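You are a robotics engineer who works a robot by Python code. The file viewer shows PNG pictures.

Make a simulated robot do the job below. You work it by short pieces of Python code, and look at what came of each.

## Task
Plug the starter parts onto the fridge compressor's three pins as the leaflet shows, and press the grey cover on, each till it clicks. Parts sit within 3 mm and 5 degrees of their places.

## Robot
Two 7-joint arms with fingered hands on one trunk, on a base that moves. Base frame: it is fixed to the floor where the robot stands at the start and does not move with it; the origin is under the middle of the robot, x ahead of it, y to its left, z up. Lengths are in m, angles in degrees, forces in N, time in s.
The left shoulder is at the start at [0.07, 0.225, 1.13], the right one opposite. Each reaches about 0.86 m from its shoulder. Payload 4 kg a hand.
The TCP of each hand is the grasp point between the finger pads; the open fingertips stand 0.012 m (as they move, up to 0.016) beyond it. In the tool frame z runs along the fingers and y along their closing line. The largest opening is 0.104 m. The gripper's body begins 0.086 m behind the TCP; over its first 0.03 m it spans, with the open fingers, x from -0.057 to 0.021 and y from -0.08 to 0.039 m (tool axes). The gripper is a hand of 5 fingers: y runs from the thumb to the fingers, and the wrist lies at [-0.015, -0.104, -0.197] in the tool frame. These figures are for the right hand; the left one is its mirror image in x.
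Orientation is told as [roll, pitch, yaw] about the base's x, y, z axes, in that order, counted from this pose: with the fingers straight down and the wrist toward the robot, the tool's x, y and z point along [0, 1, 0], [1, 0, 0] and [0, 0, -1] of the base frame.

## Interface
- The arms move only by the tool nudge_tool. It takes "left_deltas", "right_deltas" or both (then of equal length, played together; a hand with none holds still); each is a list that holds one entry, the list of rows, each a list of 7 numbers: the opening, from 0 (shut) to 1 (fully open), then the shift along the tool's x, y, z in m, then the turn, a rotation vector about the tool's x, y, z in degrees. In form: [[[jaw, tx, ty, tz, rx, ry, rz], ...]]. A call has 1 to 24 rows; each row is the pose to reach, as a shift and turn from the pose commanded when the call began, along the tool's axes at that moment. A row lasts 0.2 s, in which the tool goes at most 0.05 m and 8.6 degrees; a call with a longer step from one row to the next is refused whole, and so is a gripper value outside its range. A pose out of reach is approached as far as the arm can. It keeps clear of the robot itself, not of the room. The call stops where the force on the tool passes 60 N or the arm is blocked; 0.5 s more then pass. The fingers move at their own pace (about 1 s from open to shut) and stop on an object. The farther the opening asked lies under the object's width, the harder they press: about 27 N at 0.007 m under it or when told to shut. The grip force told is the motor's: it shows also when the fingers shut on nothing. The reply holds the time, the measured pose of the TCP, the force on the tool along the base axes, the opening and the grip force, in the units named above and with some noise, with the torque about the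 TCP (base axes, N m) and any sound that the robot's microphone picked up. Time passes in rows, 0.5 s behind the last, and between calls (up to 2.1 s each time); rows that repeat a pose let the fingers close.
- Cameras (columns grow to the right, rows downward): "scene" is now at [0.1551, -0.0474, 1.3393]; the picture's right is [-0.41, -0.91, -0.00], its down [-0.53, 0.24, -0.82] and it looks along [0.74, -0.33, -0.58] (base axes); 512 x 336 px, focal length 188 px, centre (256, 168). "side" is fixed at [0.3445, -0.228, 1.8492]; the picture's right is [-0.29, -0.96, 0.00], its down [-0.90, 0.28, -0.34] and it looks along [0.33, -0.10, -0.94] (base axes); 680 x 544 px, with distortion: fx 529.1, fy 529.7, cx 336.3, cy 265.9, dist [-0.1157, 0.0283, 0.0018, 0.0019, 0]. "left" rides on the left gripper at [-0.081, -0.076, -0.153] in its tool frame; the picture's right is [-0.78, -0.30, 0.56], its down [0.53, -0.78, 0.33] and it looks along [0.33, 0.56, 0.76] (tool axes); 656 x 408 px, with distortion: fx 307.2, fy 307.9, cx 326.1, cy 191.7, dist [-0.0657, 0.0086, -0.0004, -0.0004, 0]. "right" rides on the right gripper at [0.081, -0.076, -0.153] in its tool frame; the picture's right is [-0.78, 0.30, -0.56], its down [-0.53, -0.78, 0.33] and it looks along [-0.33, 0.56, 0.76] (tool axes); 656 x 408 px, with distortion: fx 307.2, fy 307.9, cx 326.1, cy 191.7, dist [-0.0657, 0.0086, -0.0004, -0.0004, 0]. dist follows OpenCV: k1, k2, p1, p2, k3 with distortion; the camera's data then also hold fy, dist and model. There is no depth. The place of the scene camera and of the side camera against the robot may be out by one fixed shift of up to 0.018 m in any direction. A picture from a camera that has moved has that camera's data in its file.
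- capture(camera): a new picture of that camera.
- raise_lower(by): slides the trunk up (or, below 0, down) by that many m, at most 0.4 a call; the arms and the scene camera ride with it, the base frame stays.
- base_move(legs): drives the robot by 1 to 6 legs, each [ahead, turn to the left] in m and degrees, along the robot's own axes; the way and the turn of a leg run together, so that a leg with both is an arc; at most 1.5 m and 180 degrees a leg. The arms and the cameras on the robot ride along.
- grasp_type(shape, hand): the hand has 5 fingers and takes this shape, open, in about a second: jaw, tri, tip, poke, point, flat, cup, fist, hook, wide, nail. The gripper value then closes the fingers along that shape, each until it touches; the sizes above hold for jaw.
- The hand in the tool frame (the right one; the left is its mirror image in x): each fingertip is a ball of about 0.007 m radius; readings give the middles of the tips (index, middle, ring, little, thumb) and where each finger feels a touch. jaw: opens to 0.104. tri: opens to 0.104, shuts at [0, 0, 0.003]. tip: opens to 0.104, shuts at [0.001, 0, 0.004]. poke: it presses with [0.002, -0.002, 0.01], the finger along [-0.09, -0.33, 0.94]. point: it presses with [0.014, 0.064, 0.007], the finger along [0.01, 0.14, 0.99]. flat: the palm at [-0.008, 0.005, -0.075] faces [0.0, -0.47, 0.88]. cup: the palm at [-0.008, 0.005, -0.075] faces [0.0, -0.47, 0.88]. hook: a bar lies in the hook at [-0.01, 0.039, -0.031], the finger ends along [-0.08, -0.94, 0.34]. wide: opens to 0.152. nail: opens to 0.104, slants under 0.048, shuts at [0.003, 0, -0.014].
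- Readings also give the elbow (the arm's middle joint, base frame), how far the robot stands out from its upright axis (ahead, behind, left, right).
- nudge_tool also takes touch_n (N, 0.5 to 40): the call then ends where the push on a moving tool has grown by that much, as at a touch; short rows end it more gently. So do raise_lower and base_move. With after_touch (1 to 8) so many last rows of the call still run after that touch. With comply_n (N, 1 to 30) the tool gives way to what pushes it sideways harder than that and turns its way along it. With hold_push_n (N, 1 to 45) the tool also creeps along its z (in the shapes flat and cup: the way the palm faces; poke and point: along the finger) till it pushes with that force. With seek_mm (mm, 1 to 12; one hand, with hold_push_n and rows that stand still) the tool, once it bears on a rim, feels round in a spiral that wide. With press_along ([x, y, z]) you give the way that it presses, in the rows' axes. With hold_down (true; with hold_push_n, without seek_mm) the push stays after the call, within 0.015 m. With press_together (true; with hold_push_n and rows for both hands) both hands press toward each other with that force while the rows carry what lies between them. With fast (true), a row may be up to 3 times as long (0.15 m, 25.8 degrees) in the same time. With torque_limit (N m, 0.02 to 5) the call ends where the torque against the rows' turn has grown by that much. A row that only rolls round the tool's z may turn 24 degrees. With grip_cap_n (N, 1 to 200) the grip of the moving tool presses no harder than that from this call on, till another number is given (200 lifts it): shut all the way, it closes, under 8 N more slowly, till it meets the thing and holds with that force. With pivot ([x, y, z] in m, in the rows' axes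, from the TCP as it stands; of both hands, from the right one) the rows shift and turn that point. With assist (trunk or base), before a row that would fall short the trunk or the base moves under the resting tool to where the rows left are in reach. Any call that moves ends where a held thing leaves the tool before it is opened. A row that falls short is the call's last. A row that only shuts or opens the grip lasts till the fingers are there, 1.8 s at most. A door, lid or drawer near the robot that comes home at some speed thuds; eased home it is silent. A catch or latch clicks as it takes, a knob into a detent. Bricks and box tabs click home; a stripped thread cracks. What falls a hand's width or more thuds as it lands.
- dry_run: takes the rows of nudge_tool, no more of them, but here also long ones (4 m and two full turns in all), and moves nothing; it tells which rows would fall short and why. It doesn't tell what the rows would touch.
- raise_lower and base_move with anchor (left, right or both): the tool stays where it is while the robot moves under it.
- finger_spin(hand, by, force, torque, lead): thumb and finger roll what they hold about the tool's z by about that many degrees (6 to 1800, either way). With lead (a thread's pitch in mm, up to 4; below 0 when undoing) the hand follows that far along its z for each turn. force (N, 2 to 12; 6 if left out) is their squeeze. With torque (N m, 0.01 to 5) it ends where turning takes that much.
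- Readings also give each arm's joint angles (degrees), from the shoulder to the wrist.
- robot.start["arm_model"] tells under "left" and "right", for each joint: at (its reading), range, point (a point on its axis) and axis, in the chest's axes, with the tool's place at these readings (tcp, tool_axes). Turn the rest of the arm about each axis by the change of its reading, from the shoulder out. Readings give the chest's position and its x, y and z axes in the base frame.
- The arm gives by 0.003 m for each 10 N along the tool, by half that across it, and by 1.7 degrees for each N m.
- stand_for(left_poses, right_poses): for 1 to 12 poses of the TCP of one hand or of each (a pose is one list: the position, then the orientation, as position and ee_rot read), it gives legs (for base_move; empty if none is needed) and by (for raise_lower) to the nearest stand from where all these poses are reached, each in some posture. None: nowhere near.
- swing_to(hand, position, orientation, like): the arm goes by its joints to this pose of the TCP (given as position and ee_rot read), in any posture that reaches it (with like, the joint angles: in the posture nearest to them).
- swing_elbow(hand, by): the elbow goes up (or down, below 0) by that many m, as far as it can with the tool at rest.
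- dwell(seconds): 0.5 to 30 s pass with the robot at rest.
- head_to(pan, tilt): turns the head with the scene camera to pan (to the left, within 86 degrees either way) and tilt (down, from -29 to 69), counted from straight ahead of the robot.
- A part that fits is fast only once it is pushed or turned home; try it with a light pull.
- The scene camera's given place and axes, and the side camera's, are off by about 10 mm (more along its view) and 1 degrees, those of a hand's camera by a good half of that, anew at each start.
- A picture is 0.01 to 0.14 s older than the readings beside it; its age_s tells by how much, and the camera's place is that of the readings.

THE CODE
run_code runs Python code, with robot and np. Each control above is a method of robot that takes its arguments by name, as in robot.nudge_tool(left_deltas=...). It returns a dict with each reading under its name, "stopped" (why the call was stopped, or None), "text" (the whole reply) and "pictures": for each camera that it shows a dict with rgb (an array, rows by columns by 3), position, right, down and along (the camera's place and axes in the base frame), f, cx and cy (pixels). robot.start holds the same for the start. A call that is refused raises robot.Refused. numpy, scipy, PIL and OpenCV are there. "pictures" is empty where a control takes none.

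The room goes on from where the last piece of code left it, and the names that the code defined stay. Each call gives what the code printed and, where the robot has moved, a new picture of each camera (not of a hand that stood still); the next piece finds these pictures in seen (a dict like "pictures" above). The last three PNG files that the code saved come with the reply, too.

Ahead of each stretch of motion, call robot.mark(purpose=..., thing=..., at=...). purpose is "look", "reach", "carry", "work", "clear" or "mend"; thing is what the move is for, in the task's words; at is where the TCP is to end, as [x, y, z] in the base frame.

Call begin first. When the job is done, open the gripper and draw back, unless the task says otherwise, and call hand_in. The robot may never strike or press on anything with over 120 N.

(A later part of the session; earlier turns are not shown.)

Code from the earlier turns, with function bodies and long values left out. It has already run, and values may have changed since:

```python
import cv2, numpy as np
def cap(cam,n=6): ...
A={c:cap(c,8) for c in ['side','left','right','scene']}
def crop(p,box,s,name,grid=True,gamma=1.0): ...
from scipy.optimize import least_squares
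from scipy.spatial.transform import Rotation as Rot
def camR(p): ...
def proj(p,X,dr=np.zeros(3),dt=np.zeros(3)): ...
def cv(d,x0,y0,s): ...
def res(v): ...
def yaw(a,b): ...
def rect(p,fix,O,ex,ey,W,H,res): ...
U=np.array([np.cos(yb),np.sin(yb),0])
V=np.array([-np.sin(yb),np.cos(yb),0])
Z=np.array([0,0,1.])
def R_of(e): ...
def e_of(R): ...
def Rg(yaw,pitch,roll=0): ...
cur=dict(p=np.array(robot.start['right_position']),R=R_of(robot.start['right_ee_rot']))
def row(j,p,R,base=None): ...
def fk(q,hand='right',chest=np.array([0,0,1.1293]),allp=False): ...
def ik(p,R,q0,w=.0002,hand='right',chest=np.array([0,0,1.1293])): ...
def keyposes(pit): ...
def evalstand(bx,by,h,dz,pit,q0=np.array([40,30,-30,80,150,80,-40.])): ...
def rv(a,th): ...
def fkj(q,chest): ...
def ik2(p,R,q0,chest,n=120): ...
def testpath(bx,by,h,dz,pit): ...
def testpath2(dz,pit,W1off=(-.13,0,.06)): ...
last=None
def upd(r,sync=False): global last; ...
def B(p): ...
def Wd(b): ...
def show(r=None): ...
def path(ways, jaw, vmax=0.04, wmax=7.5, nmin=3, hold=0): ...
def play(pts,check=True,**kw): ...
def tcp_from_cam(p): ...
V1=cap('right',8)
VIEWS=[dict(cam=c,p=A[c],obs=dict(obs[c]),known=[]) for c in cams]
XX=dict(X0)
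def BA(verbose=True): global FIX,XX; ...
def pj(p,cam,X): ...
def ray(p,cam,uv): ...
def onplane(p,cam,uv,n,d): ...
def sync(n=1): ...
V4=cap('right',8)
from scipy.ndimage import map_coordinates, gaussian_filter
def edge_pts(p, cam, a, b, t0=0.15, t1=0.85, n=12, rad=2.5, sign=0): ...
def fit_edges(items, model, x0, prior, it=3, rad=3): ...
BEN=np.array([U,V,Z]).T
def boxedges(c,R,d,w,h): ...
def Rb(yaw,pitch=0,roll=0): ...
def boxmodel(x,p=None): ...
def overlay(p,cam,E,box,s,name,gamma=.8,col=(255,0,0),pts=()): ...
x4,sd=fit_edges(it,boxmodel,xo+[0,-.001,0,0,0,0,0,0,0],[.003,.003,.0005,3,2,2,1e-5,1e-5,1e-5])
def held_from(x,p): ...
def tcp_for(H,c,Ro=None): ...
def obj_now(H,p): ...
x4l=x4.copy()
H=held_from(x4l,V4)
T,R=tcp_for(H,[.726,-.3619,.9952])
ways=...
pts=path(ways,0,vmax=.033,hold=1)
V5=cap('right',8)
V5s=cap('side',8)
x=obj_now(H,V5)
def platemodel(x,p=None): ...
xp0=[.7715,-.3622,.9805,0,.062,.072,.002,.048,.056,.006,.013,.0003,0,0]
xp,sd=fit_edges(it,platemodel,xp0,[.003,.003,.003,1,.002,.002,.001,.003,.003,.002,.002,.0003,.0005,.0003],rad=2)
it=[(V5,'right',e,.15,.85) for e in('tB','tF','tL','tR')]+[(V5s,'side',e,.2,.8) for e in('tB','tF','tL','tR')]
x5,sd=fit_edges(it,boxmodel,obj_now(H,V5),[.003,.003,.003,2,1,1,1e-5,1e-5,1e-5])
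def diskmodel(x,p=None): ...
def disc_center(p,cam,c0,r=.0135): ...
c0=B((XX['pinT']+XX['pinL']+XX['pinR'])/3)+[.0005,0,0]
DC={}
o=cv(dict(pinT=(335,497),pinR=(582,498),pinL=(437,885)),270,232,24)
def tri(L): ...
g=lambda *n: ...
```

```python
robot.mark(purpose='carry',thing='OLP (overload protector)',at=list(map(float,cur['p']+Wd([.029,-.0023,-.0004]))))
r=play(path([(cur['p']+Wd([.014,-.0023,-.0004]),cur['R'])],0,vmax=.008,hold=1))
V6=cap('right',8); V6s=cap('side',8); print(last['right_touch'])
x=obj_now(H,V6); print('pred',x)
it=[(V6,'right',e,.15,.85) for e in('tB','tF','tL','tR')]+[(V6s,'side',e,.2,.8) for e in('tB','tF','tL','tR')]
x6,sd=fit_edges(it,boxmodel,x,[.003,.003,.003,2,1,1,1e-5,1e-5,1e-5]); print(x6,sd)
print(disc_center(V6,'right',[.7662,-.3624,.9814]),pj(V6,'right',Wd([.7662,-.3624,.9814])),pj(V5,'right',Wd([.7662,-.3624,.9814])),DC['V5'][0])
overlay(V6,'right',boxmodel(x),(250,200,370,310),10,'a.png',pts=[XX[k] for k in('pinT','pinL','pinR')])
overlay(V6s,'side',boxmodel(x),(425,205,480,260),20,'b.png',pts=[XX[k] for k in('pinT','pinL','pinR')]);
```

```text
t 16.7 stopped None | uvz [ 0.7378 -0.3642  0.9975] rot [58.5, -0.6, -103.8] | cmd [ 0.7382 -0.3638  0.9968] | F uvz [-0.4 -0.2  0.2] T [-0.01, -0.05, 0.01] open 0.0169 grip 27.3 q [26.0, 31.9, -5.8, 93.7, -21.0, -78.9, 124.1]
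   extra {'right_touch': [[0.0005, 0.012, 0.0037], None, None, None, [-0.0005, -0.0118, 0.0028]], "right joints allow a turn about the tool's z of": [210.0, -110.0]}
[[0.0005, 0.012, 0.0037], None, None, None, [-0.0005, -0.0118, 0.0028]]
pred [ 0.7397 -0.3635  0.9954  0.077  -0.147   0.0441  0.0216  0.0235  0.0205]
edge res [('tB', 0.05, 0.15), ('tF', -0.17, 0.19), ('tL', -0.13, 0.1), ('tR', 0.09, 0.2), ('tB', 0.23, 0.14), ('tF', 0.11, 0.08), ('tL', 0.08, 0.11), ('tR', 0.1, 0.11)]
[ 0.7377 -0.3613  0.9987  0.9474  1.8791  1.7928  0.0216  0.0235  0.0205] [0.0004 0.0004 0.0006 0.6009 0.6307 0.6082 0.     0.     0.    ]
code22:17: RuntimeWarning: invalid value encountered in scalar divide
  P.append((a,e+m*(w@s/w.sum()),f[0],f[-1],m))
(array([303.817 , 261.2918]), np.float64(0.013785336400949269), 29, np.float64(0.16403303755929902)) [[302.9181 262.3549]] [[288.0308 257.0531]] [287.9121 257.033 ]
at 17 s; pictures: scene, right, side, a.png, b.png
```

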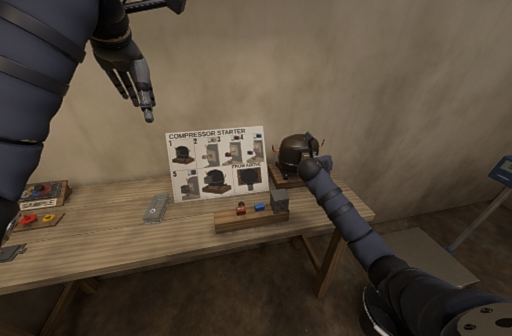

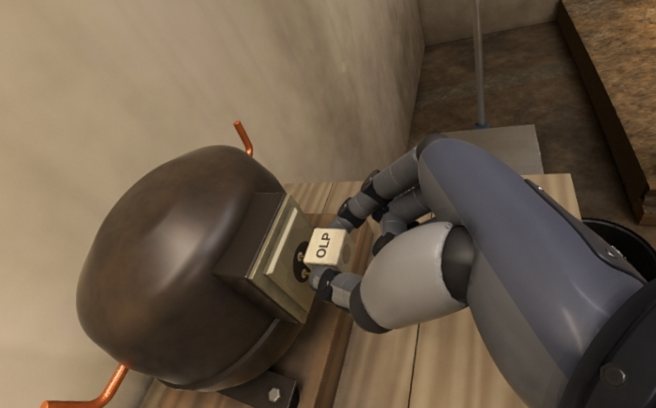

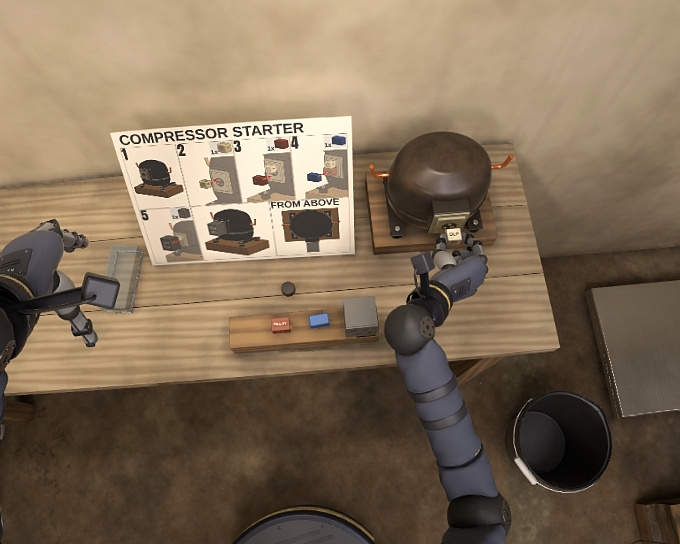

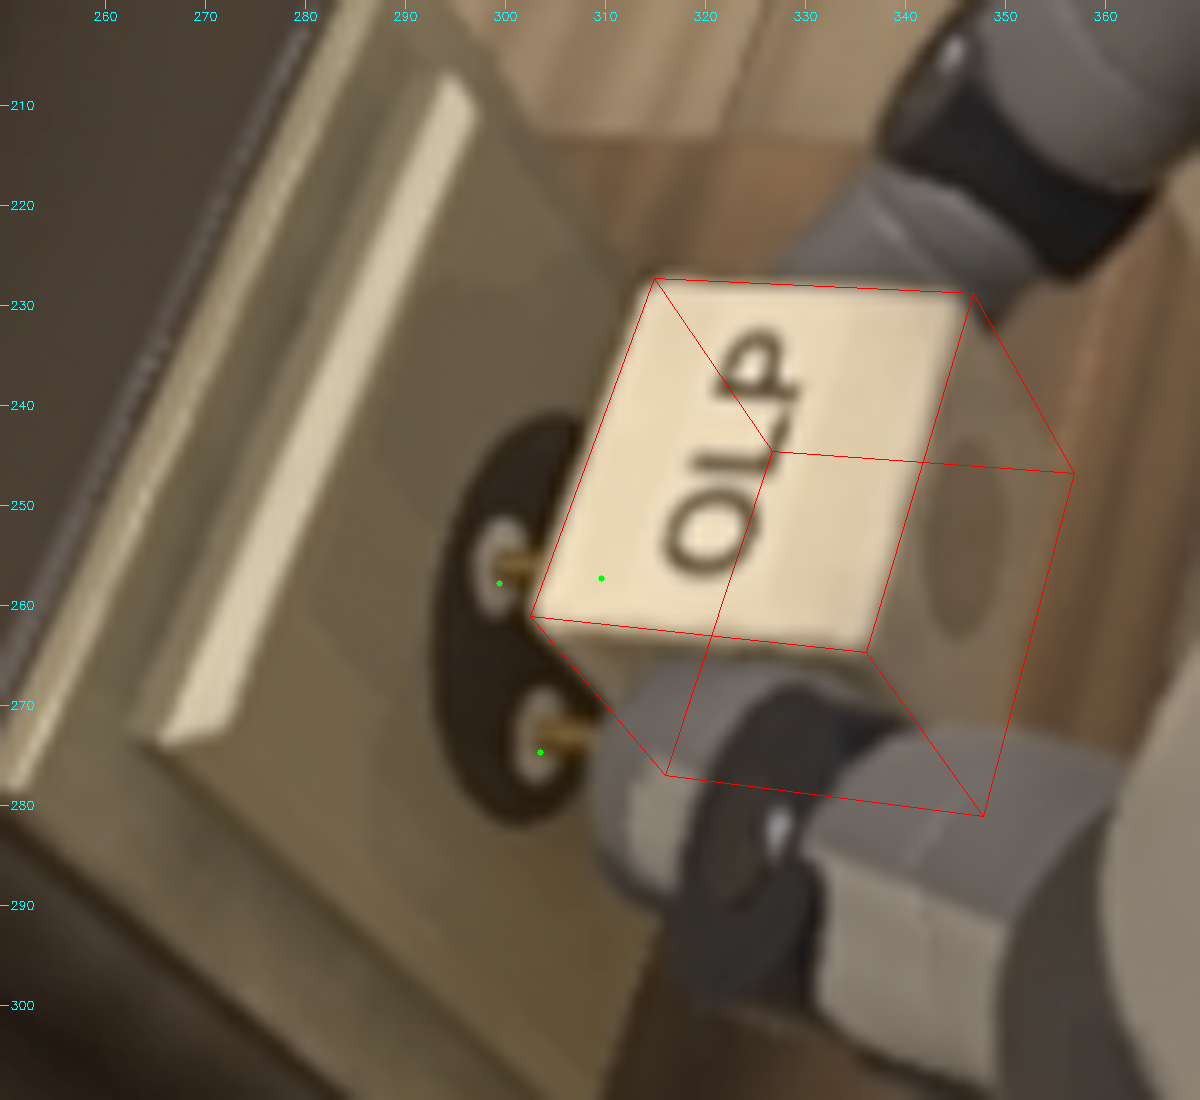

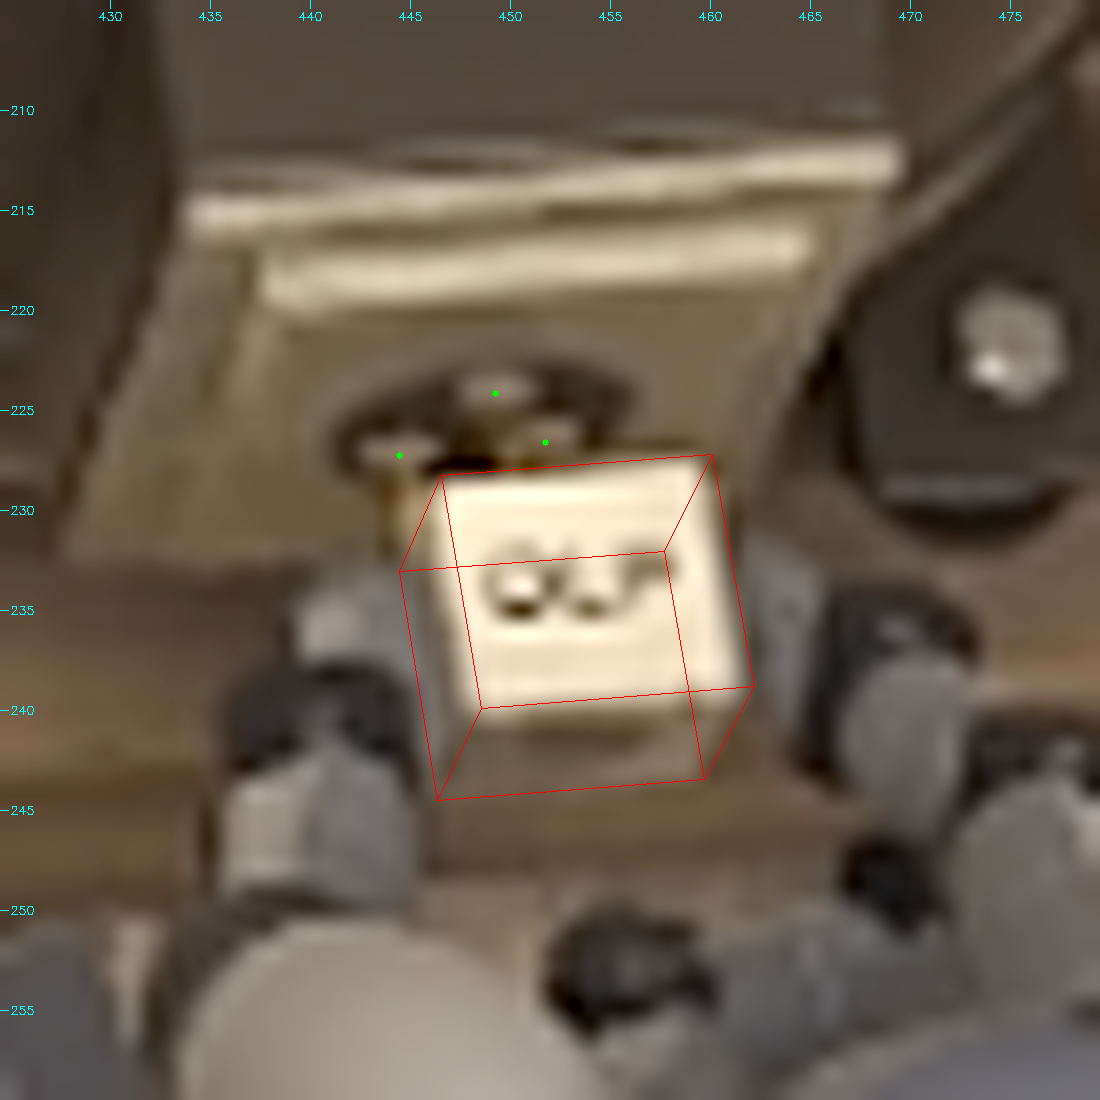

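```python
robot.mark(purpose='work',thing='OLP (overload protector) onto the top pin',at=list(map(float,cur['p']+Wd([.016,0,0]))))
p0=cur['p'].copy(); R_=cur['R'].copy()
pts=[(0,p0+U*.002*(i+1),R_) for i in range(9)]
r=play(pts,check=False,touch_n=4)
print(r['text'].split('left_position')[0], r.get('right_touch'))
V7=cap('right',8); V7s=cap('side',8)
x=obj_now(H,V7); print('pred',x)
overlay(V7,'right',boxmodel(x),(250,200,370,310),10,'a.png',pts=[XX[k] for k in('pinT','pinL','pinR')])
overlay(V7s,'side',boxmodel(x),(425,205,480,260),20,'b.png',pts=[XX[k] for k in('pinT','pinL','pinR')]);
```

```text
t 19.0 stopped stopped in row 9 (right hand): the force on the tool changed by as much as was asked; the commanded pose now lies on the row's line, as far along as the tool got | uvz [ 0.7519 -0.3638  0.9963] rot [58.2, -0.6, -103.7] | cmd [ 0.7519 -0.3638  0.9963] | F uvz [-0.9  0.7 -2.6] T [0.03, 0.03, -0.02] open 0.0168 grip 27.0 q [28.5, 31.1, -6.5, 90.2, -21.3, -77.7, 123.8]
   extra {'right_touch': [[0.0002, 0.0118, 0.0037], None, None, None, [0.0004, -0.0121, 0.0023]], "right joints allow a turn about the tool's z of": [210.0, -100.0], 'stopped in row 9 (right hand)': "the force on the tool changed by as much as was asked; the commanded pose now lies on the row's line, as far along as the tool got"}
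clock: 19.0
 [[0.0002, 0.0118, 0.0037], None, None, None, [0.0004, -0.0121, 0.0023]]
pred [ 0.7533 -0.3633  0.993  -0.0594  0.1498  0.0004  0.0216  0.0235  0.0205]
at 19 s; pictures: scene, right, side, a.png, b.png
```

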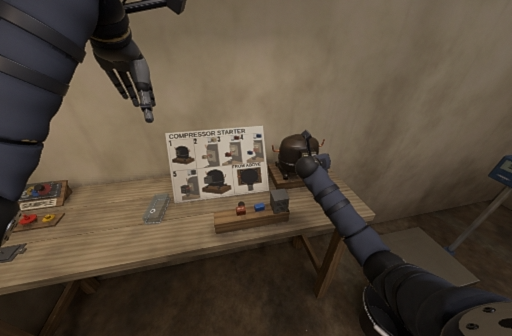

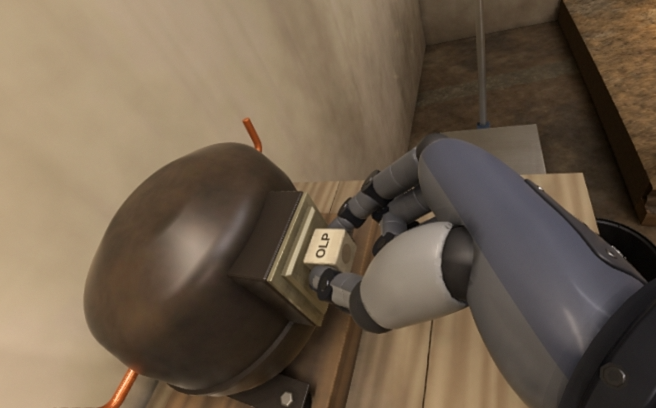

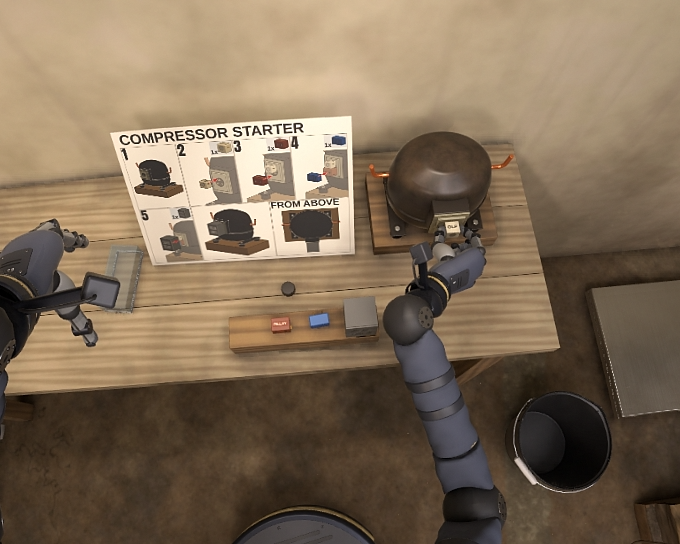

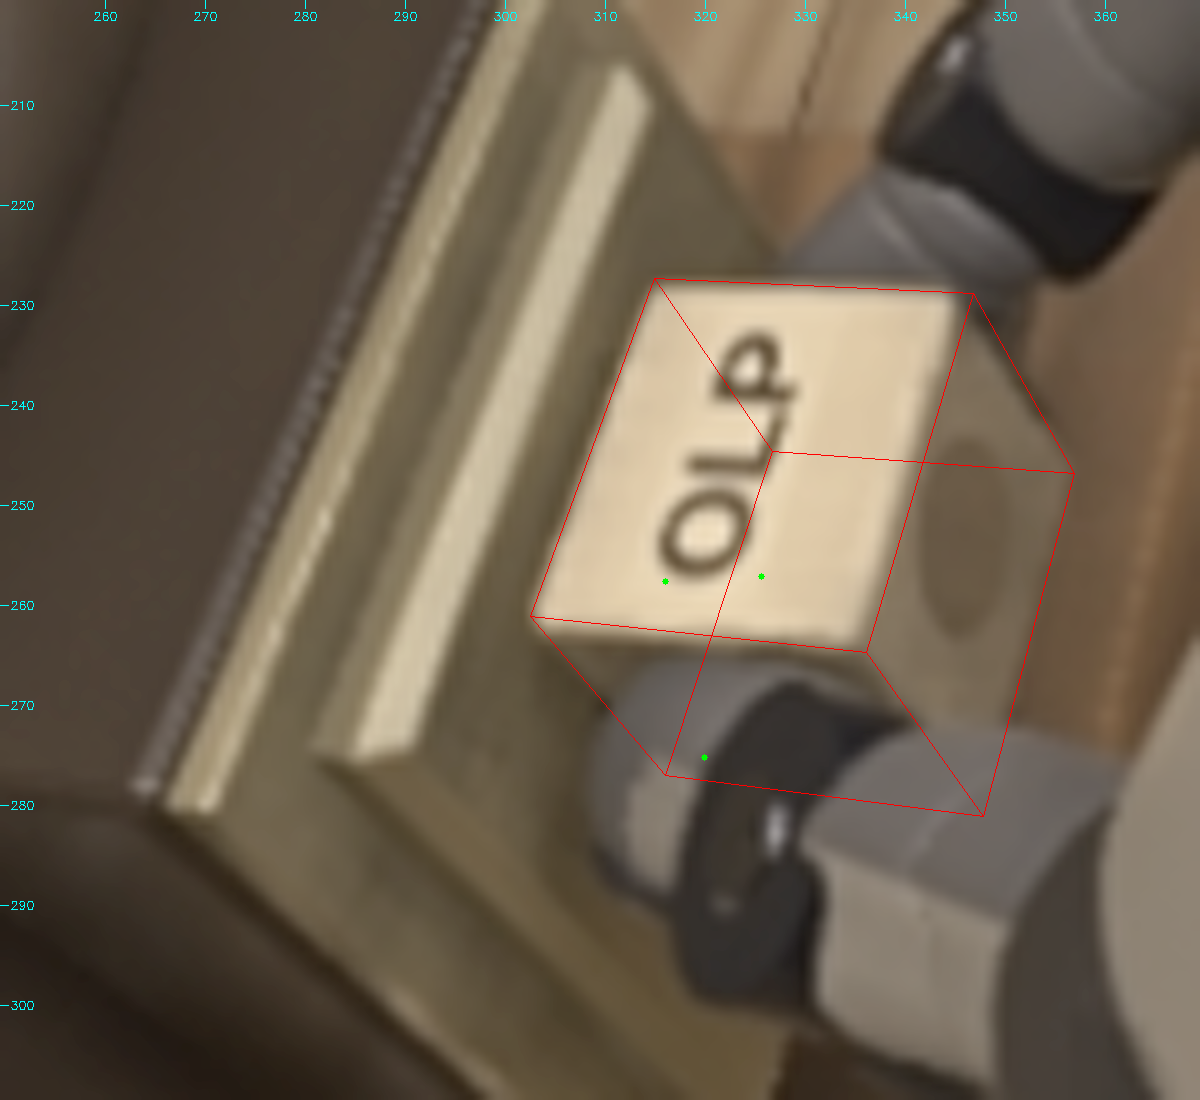

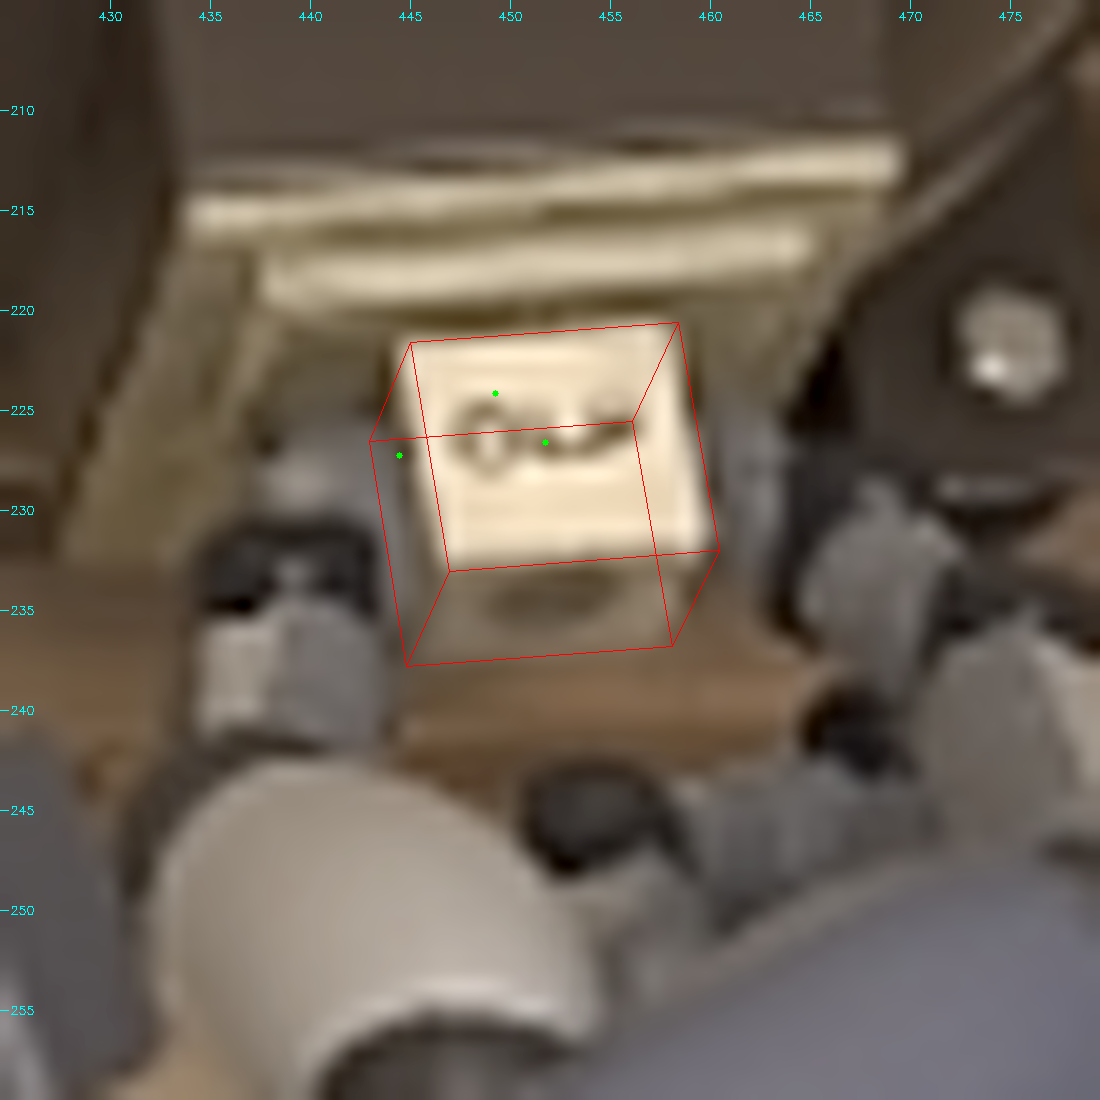

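```python
def press(n,shift=(0,0,0),rows=8,j=0,**kw):
    T=cur['p']+Wd(shift); ax=list(map(float,cur['R'].T@U))
    r=play([(j,T,cur['R'].copy())]*rows,check=False,hold_push_n=n,press_along=ax,**kw)
    print([l for l in r['text'].split('\n') if not l.startswith(('left_','right_','right j','trunk','robot','stands','chest','head'))])
    return r
r=press(14,(0,0,-.0006))
V8=cap('right',8); V8s=cap('side',8)
x=obj_now(H,V8); print('pred',x)
overlay(V8,'right',boxmodel(x),(250,200,370,310),10,'a.png',pts=[XX[k] for k in('pinT','pinL','pinR')])
overlay(V8s,'side',boxmodel(x),(425,205,480,260),20,'b.png',pts=[XX[k] for k in('pinT','pinL','pinR')]);
```

```text
t 20.9 stopped None | uvz [ 0.7557 -0.3637  0.9968] rot [58.0, -0.5, -103.9] | cmd [ 0.7557 -0.3637  0.9968] | F uvz [-13.5   1.7  -6.4] T [0.03, 0.03, -0.01] open 0.0169 grip 27.3 q [29.5, 30.7, -6.7, 88.8, -21.5, -77.4, 123.7]
   extra {'left_mean force': [-0.12, 0.0, -0.21], 'right_mean force': [-9.72, 3.44, -4.86], 'right_touch': [[0.0007, 0.0133, 0.0033], None, None, None, [-0.0011, -0.0103, 0.0026]], "right joints allow a turn about the tool's z of": [200.0, -100.0], 'heard': 'snap'}
['clock: 20.9', 'heard: snap']
pred [ 0.7559 -0.3616  0.9935 -0.2372  0.2842  0.0888  0.0216  0.0235  0.0205]
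at 21 s; pictures: scene, right, side, a.png, b.png
```

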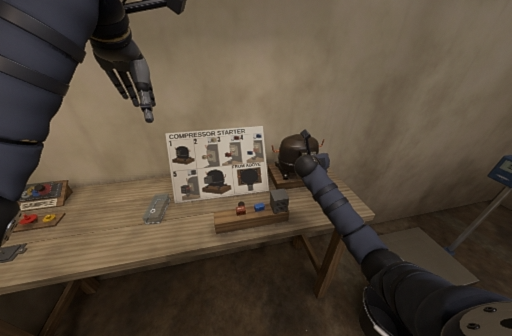

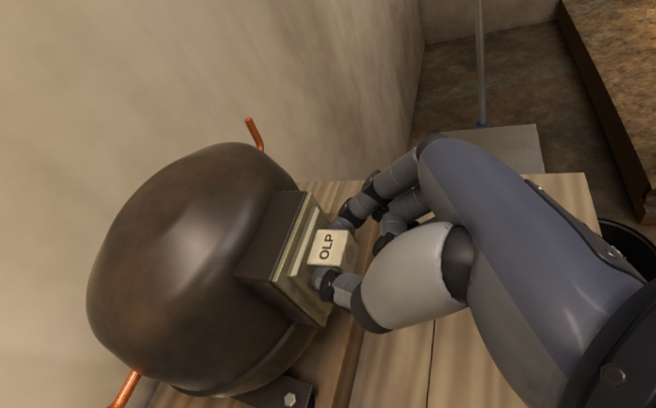

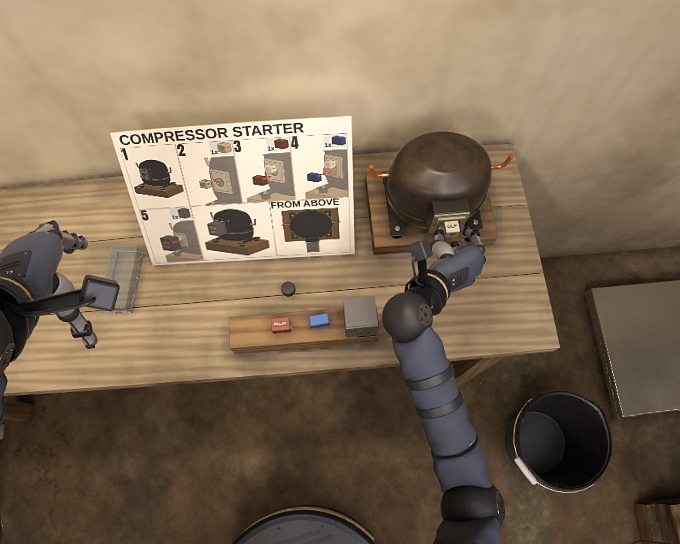

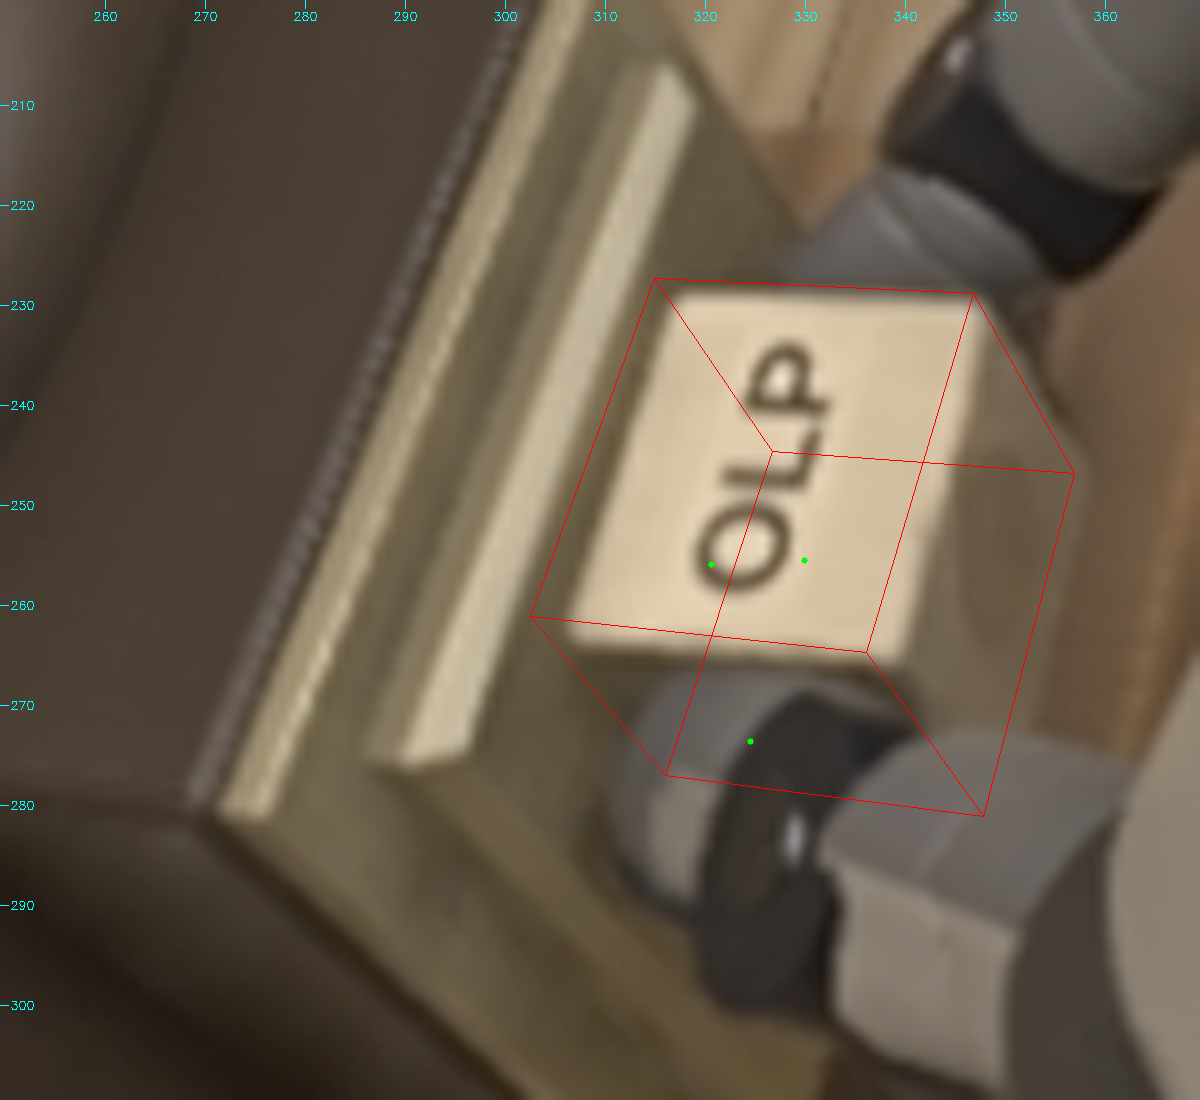

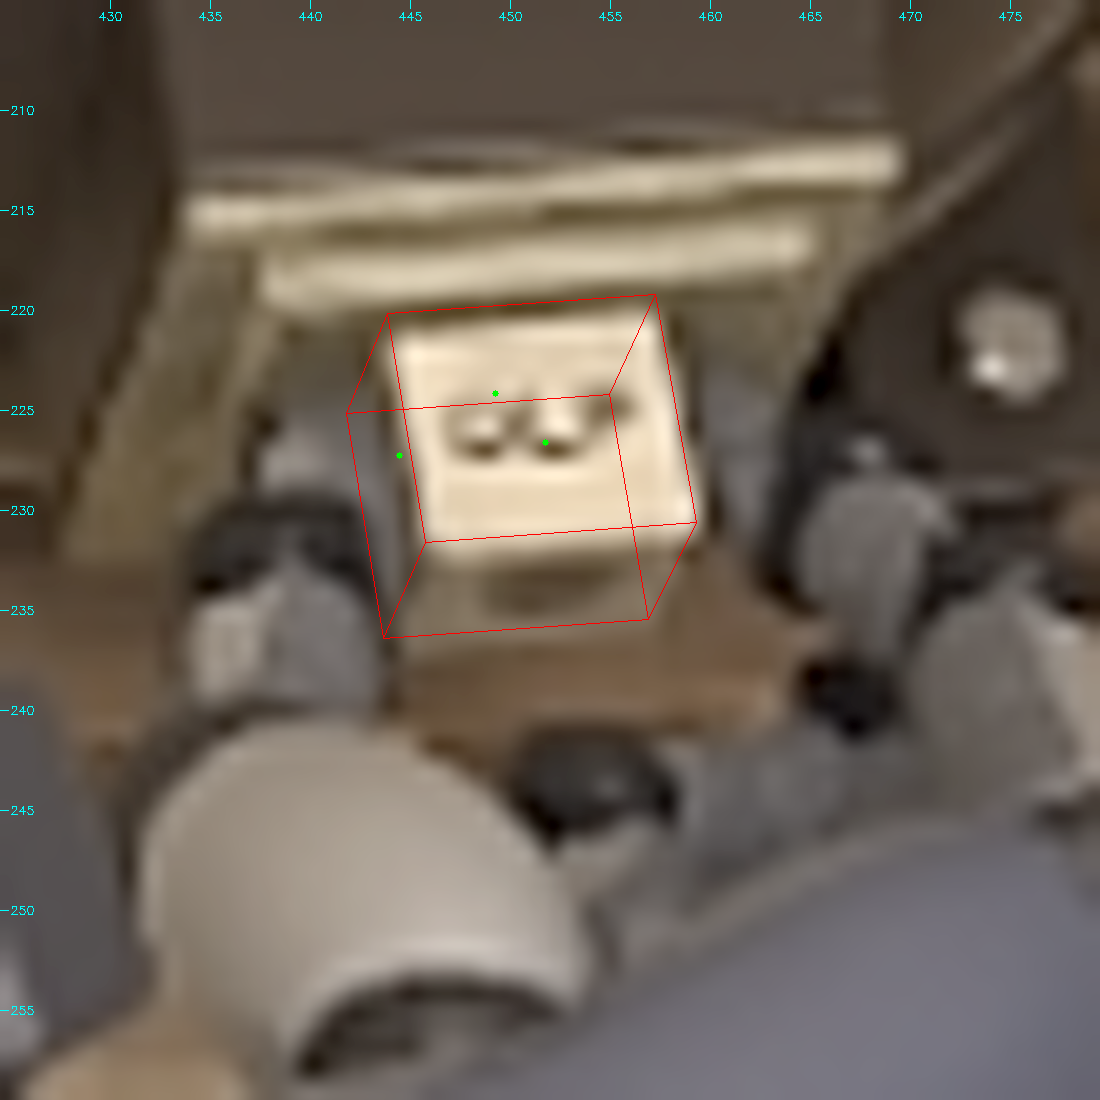

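```python
def pull(n=4,shift=(0,0,0),rows=5,j=0):
    T=cur['p']+Wd(shift); ax=list(map(float,cur['R'].T@-U))
    r=play([(j,T,cur['R'].copy())]*rows,check=False,hold_push_n=n,press_along=ax)
    print([l for l in r['text'].split('\n') if not l.startswith(('left_','right_','right j','trunk','robot','stands','chest','head'))])
    return r
robot.mark(purpose='work',thing='OLP (overload protector), light pull to check',at=list(map(float,cur['p']-U*.003)))
r=pull(4,(0,0,-.0005))
V9=cap('right',8); V9s=cap('side',8)
x=obj_now(H,V9); print('pred',x)
overlay(V9,'right',boxmodel(x),(250,200,370,310),10,'a.png',pts=[XX[k] for k in('pinT','pinL','pinR')])
overlay(V9s,'side',boxmodel(x),(425,205,480,260),20,'b.png',pts=[XX[k] for k in('pinT','pinL','pinR')]);
```

```text
t 22.1 stopped None | uvz [ 0.7491 -0.3648  0.9951] rot [58.2, -0.6, -103.8] | cmd [ 0.7491 -0.3648  0.9951] | F uvz [ 2.7 -0.7 -2.8] T [0.02, 0.01, 0.02] open 0.0167 grip 27.1 q [27.8, 31.0, -6.0, 91.0, -21.5, -77.9, 123.6]
   extra {'left_mean force': [0.37, -0.28, 0.14], 'right_mean force': [0.06, -0.47, -4.29], 'right_touch': [[0.0006, 0.012, 0.0041], None, None, None, [0.0016, -0.011, 0.0022]], "right joints allow a turn about the tool's z of": [210.0, -110.0], 'heard': 'pop'}
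['clock: 22.1', 'heard: pop']
pred [ 0.7511 -0.3629  0.992  -0.0938  0.1621  0.0903  0.0216  0.0235  0.0205]
at 22 s; pictures: scene, right, left, side, a.png, b.png
```

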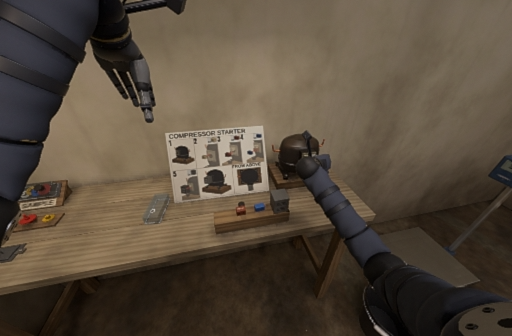

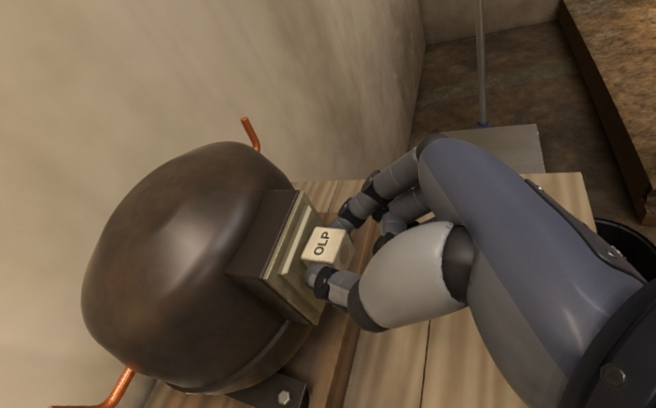

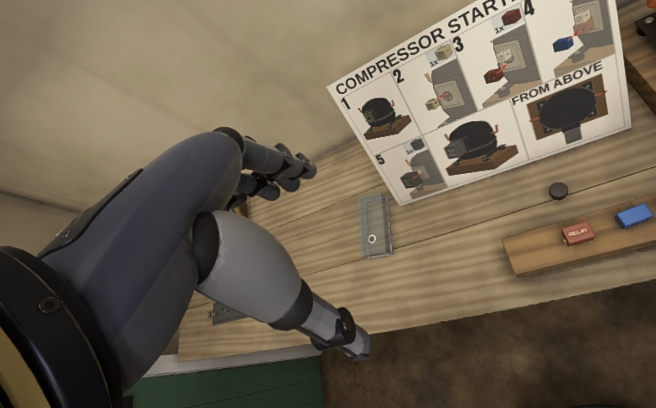

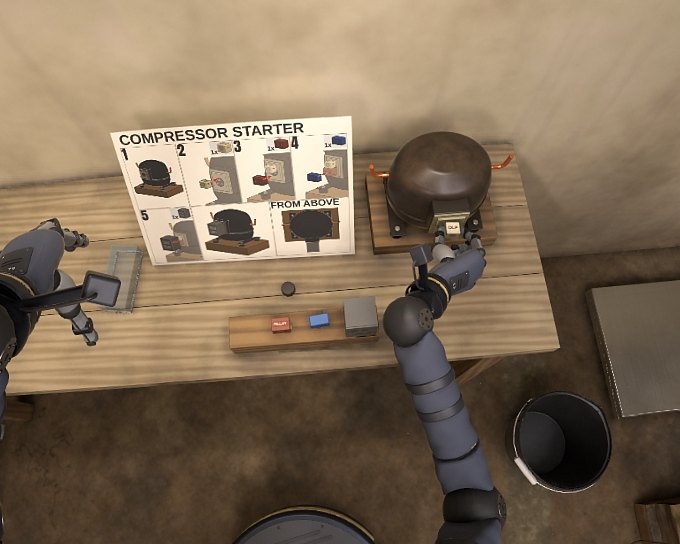

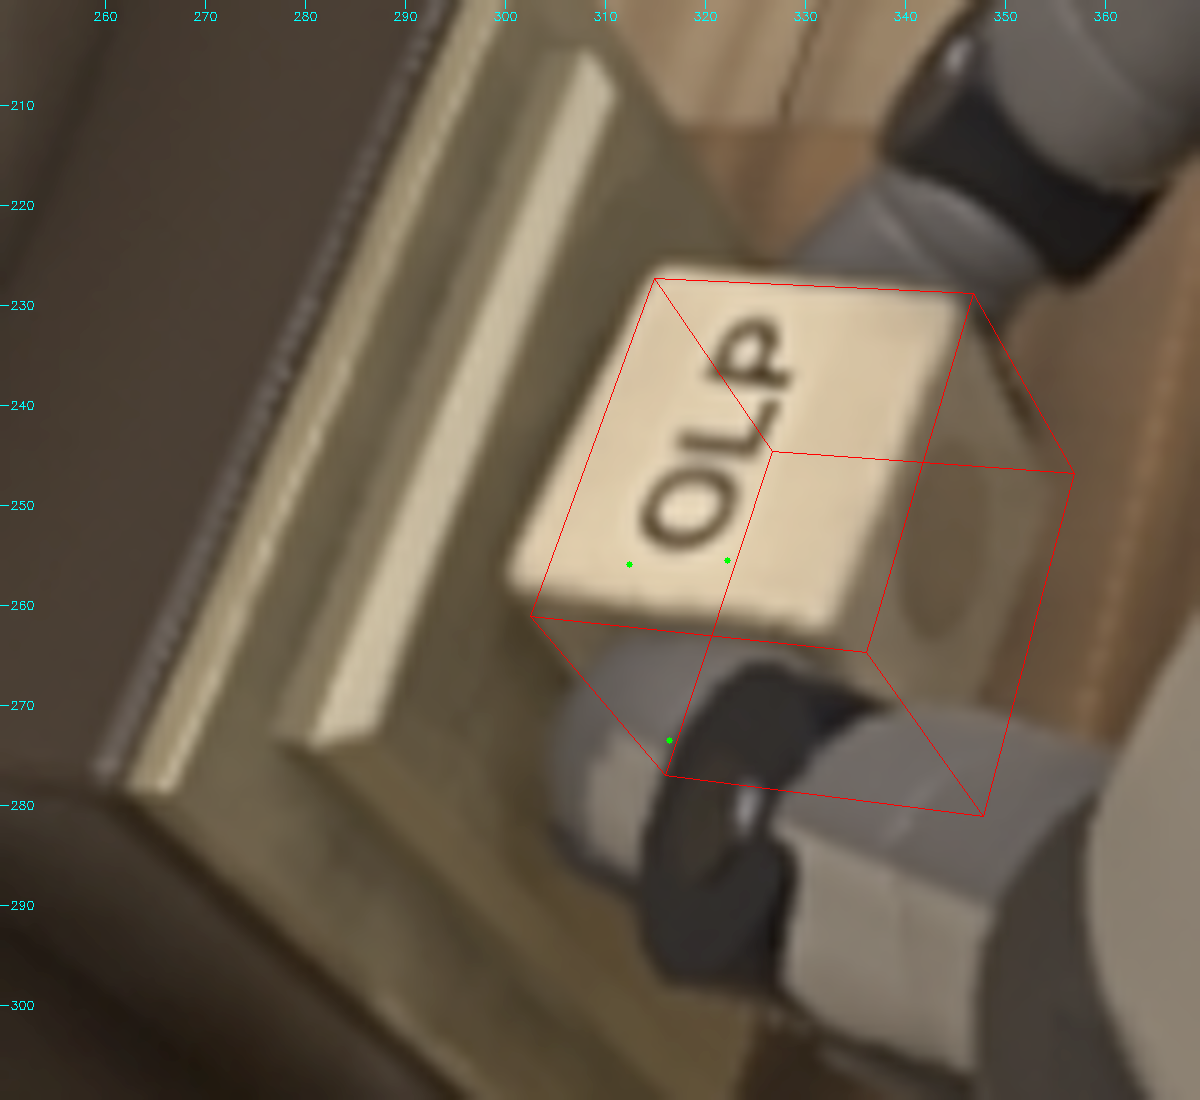

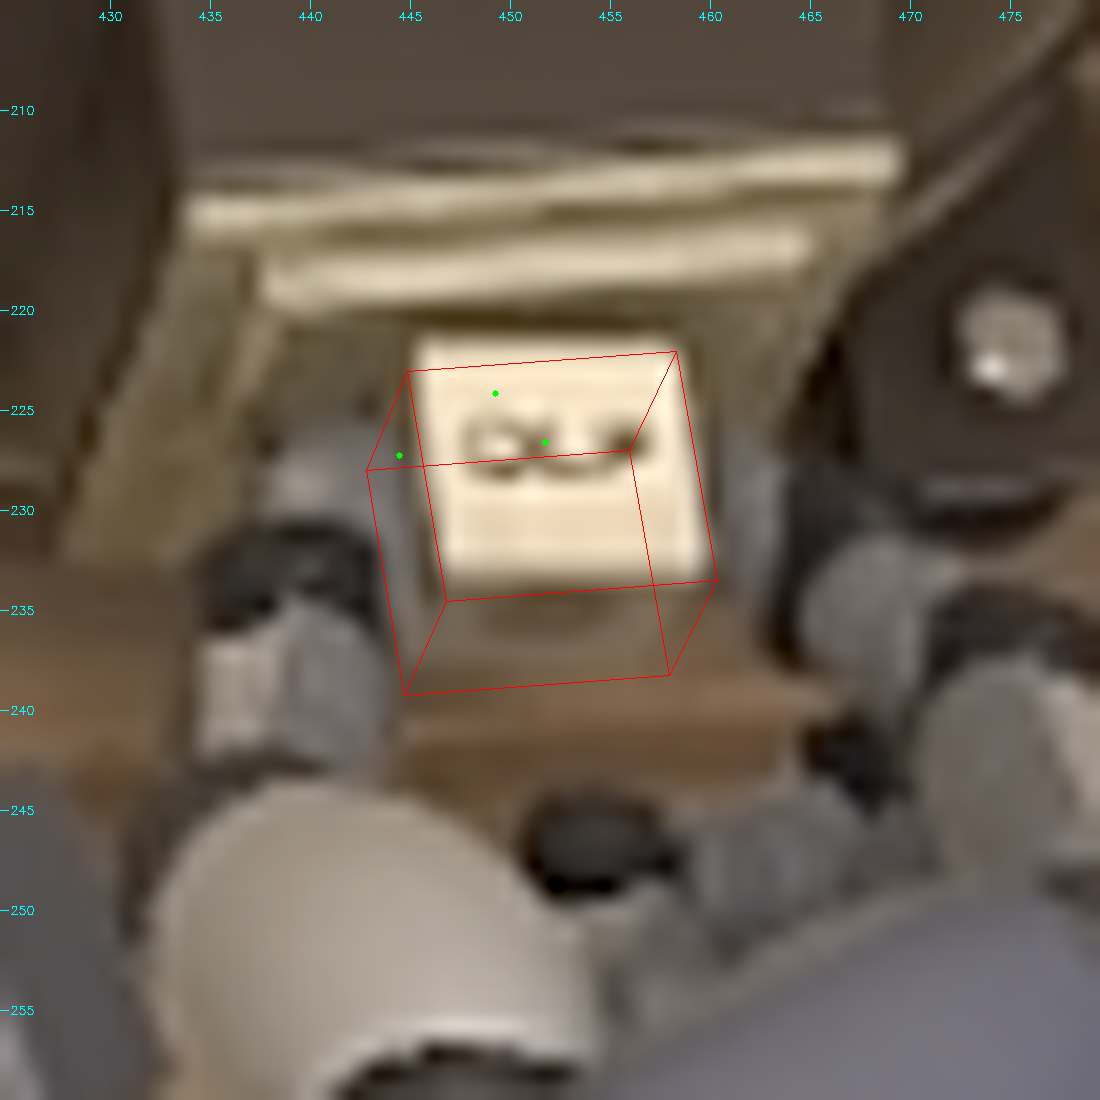

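```python
D=np.array([.7662,-.3624,.9814])
def bp(uv8,n,d,p=V5,o=(220,170,8)): return onplane(p,'right',cv(dict(a=uv8),*o)['a'],n,d)
zt=D[2]+.036
seg0={'ptF':((121,826),(440,178),Z,zt),'ptB':((97,822),(415,176),Z,zt),'pend':((97,824),(121,828),Z,zt),
 'qtF':((287,779),(494,311),U,D[0]),'qtB':((236,793),(474,280),U,D[0]+.003),'qL':((240,793),(285,780),V,D[1]+.0235),'qR':((476,281),(494,309),V,D[1]-.0235),
 'pFL':((112,833),(545,1180),U,D[0]+.0065),'brR':((180,170),(390,165),Z,zt+.001),'pR':((443,178),(600,385),U,D[0]+.0065)}
REF={}
for k,(a,b,n,d) in seg0.items():
    a,b=bp(a,n,d),bp(b,n,d)
    for _ in range(2):
        t0,t1=(.3,.7) if k in('pend','qL','qR') else (.08,.92)
        pts,ts=edge_pts(V5,'right',a,b,t0,t1,n=16,rad=1.6)
        X=np.array([onplane(V5,'right',q,n,d) for q in pts]); A_=np.c_[1-ts,ts]
        if k in('pend','qL','qR'): off=np.mean(X-(a+(b-a)*ts[:,None]),0); a,b=a+off,b+off
        else: a,b=np.linalg.lstsq(A_,X,rcond=None)[0]
    REF[k]=(a,b); 
def shifted(p,x):
    q=dict(p); q['position']=p['position']+Wd(x[:3]); Rm=Rot.from_rotvec(np.radians(x[3:6])).as_matrix()
    for k in('right','down','along'): q[k]=Rm@p[k]
    return q
def register(p,keys=('ptF','ptB','qtF','qtB','pend','qL','qR','pFL','brR'),rng={},verbose=True):
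    x=np.zeros(6); pr=np.array([.001,.001,.001,.1,.1,.1])
    for it_ in range(4):
        q=shifted(p,x); Dd=[]
        for k in keys:
            t0,t1=rng.get(k,(.3,.7) if k in('pend','qL','qR') else (.08,.5) if k=='pFL' else (.1,.9))
            sg={'ptF':-1,'ptB':1,'qtF':-1,'qtB':1}.get(k,0)
            Dd.append((k,)+edge_pts(q,'right',*REF[k],t0,t1,n=4 if k in('pend','qL','qR') else 12,rad=2.4 if it_==0 else 1.6,sign=sg))
        def f(x,split=False):
            q=shifted(p,x); out=[]
            for k,pts,ts in Dd:
                a,b=REF[k]; X=a+(b-a)*ts[:,None]; uv=pj(q,'right',X); d=pj(q,'right',X+(b-a)*.01)-uv; d/=np.linalg.norm(d,axis=1)[:,None]
                out.append(((pts-uv)*np.c_[-d[:,1],d[:,0]]).sum(1))
            return out if split else np.r_[np.concatenate(out)/.35,x/pr]
        x=least_squares(f,x,loss='soft_l1',x_scale=pr).x
    if verbose: print('reg',x,[(d[0],round(float(r.mean()),2)) for d,r in zip(Dd,f(x,True))])
    return shifted(p,x)
for nm,p,ps in [('5',V5,V5s),('6',V6,V6s),('7',V7,V7s),('8',V8,V8s),('9',V9,V9s)]:
    q=register(p); x=obj_now(H,q); print(nm,'rigid',x[:6])
    it=[(q,'right',e,.15,.85) for e in('tB','tF','tL','tR')]
    xx,sd=fit_edges(it,boxmodel,x,[.0007,.0007,.0007,3,3,3,1e-5,1e-5,1e-5],rad=4); print('   fit',xx[:6])
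    if nm=='8': overlay(q,'right',list(REF.values())+list(boxmodel(xx).values()),(240,180,370,320),9,'a.png'); X8=xx
    if nm=='9': overlay(q,'right',list(REF.values())+list(boxmodel(xx).values()),(240,180,370,320),9,'b.png')
```

```text
reg [-0.      0.      0.      0.0005  0.0019  0.0004] [('ptF', 0.01), ('ptB', 0.0), ('qtF', -0.0), ('qtB', -0.01), ('pend', 0.0), ('qL', 0.02), ('qR', -0.0), ('pFL', -0.0), ('brR', 0.0)]
5 rigid [ 0.7262 -0.3606  0.9955  0.0322 -0.1669 -0.0063]
edge res [('tB', 0.01, 0.08), ('tF', -0.02, 0.09), ('tL', -0.02, 0.11), ('tR', 0.02, 0.14)]
   fit [ 0.7265 -0.3606  0.9955  0.7033  0.3507 -0.3402]
reg [ 0.0007  0.0007 -0.0007 -0.0465 -0.0035  0.0174] [('ptF', -0.07), ('ptB', -0.06), ('qtF', 0.03), ('qtB', 0.09), ('pend', -0.1), ('qL', -0.06), ('qR', -0.13), ('pFL', 0.05), ('brR', 0.05)]
6 rigid [ 0.7404 -0.3629  0.9948  0.0946 -0.1604 -0.0006]
edge res [('tB', -0.0, 0.11), ('tF', -0.01, 0.1), ('tL', -0.0, 0.1), ('tR', 0.01, 0.1)]
   fit [ 0.7406 -0.3627  0.9948  0.9048  0.3509  0.0545]
reg [ 0.0006  0.0007  0.0002 -0.1419 -0.0276  0.021 ] [('ptF', -0.13), ('ptB', -0.06), ('qtF', 0.03), ('qtB', 0.16), ('pend', -0.19), ('qL', -0.1), ('qR', -0.18), ('pFL', 0.07), ('brR', 0.1)]
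7 rigid [ 0.7541 -0.3629  0.9935 -0.0387  0.092  -0.1321]
edge res [('tB', 0.02, 0.07), ('tF', -0.01, 0.13), ('tL', 0.0, 0.17), ('tR', -0.0, 0.13)]
   fit [ 0.754  -0.3628  0.9933  0.4362  3.9396  0.136 ]
reg [ 0.001  -0.0005 -0.     -0.1871 -0.0426  0.0039] [('ptF', -0.16), ('ptB', -0.07), ('qtF', 0.03), ('qtB', 0.2), ('pend', -0.14), ('qL', -0.08), ('qR', -0.19), ('pFL', 0.06), ('brR', 0.08)]
8 rigid [ 0.7571 -0.3626  0.9939 -0.2341  0.2014 -0.0843]
edge res [('tB', 0.05, 0.07), ('tF', -0.04, 0.2), ('tL', -0.01, 0.12), ('tR', 0.01, 0.15)]
   fit [ 0.7555 -0.3626  0.9926  0.9152  2.055  -0.7822]
reg [ 0.0007  0.0008  0.0001 -0.229  -0.0213  0.036 ] [('ptF', -0.11), ('ptB', -0.1), ('qtF', 0.05), ('qtB', 0.18), ('pend', -0.33), ('qL', -0.05), ('qR', -0.11), ('pFL', 0.07), ('brR', 0.07)]
9 rigid [ 0.752  -0.3627  0.9925 -0.0583  0.0914 -0.1286]
edge res [('tB', -0.02, 0.07), ('tF', -0.0, 0.13), ('tL', -0.0, 0.23), ('tR', 0.0, 0.14)]
   fit [ 0.7533 -0.3626  0.9929 -2.3839  0.6512  4.8723]
at 22 s; pictures: a.png, b.png
```

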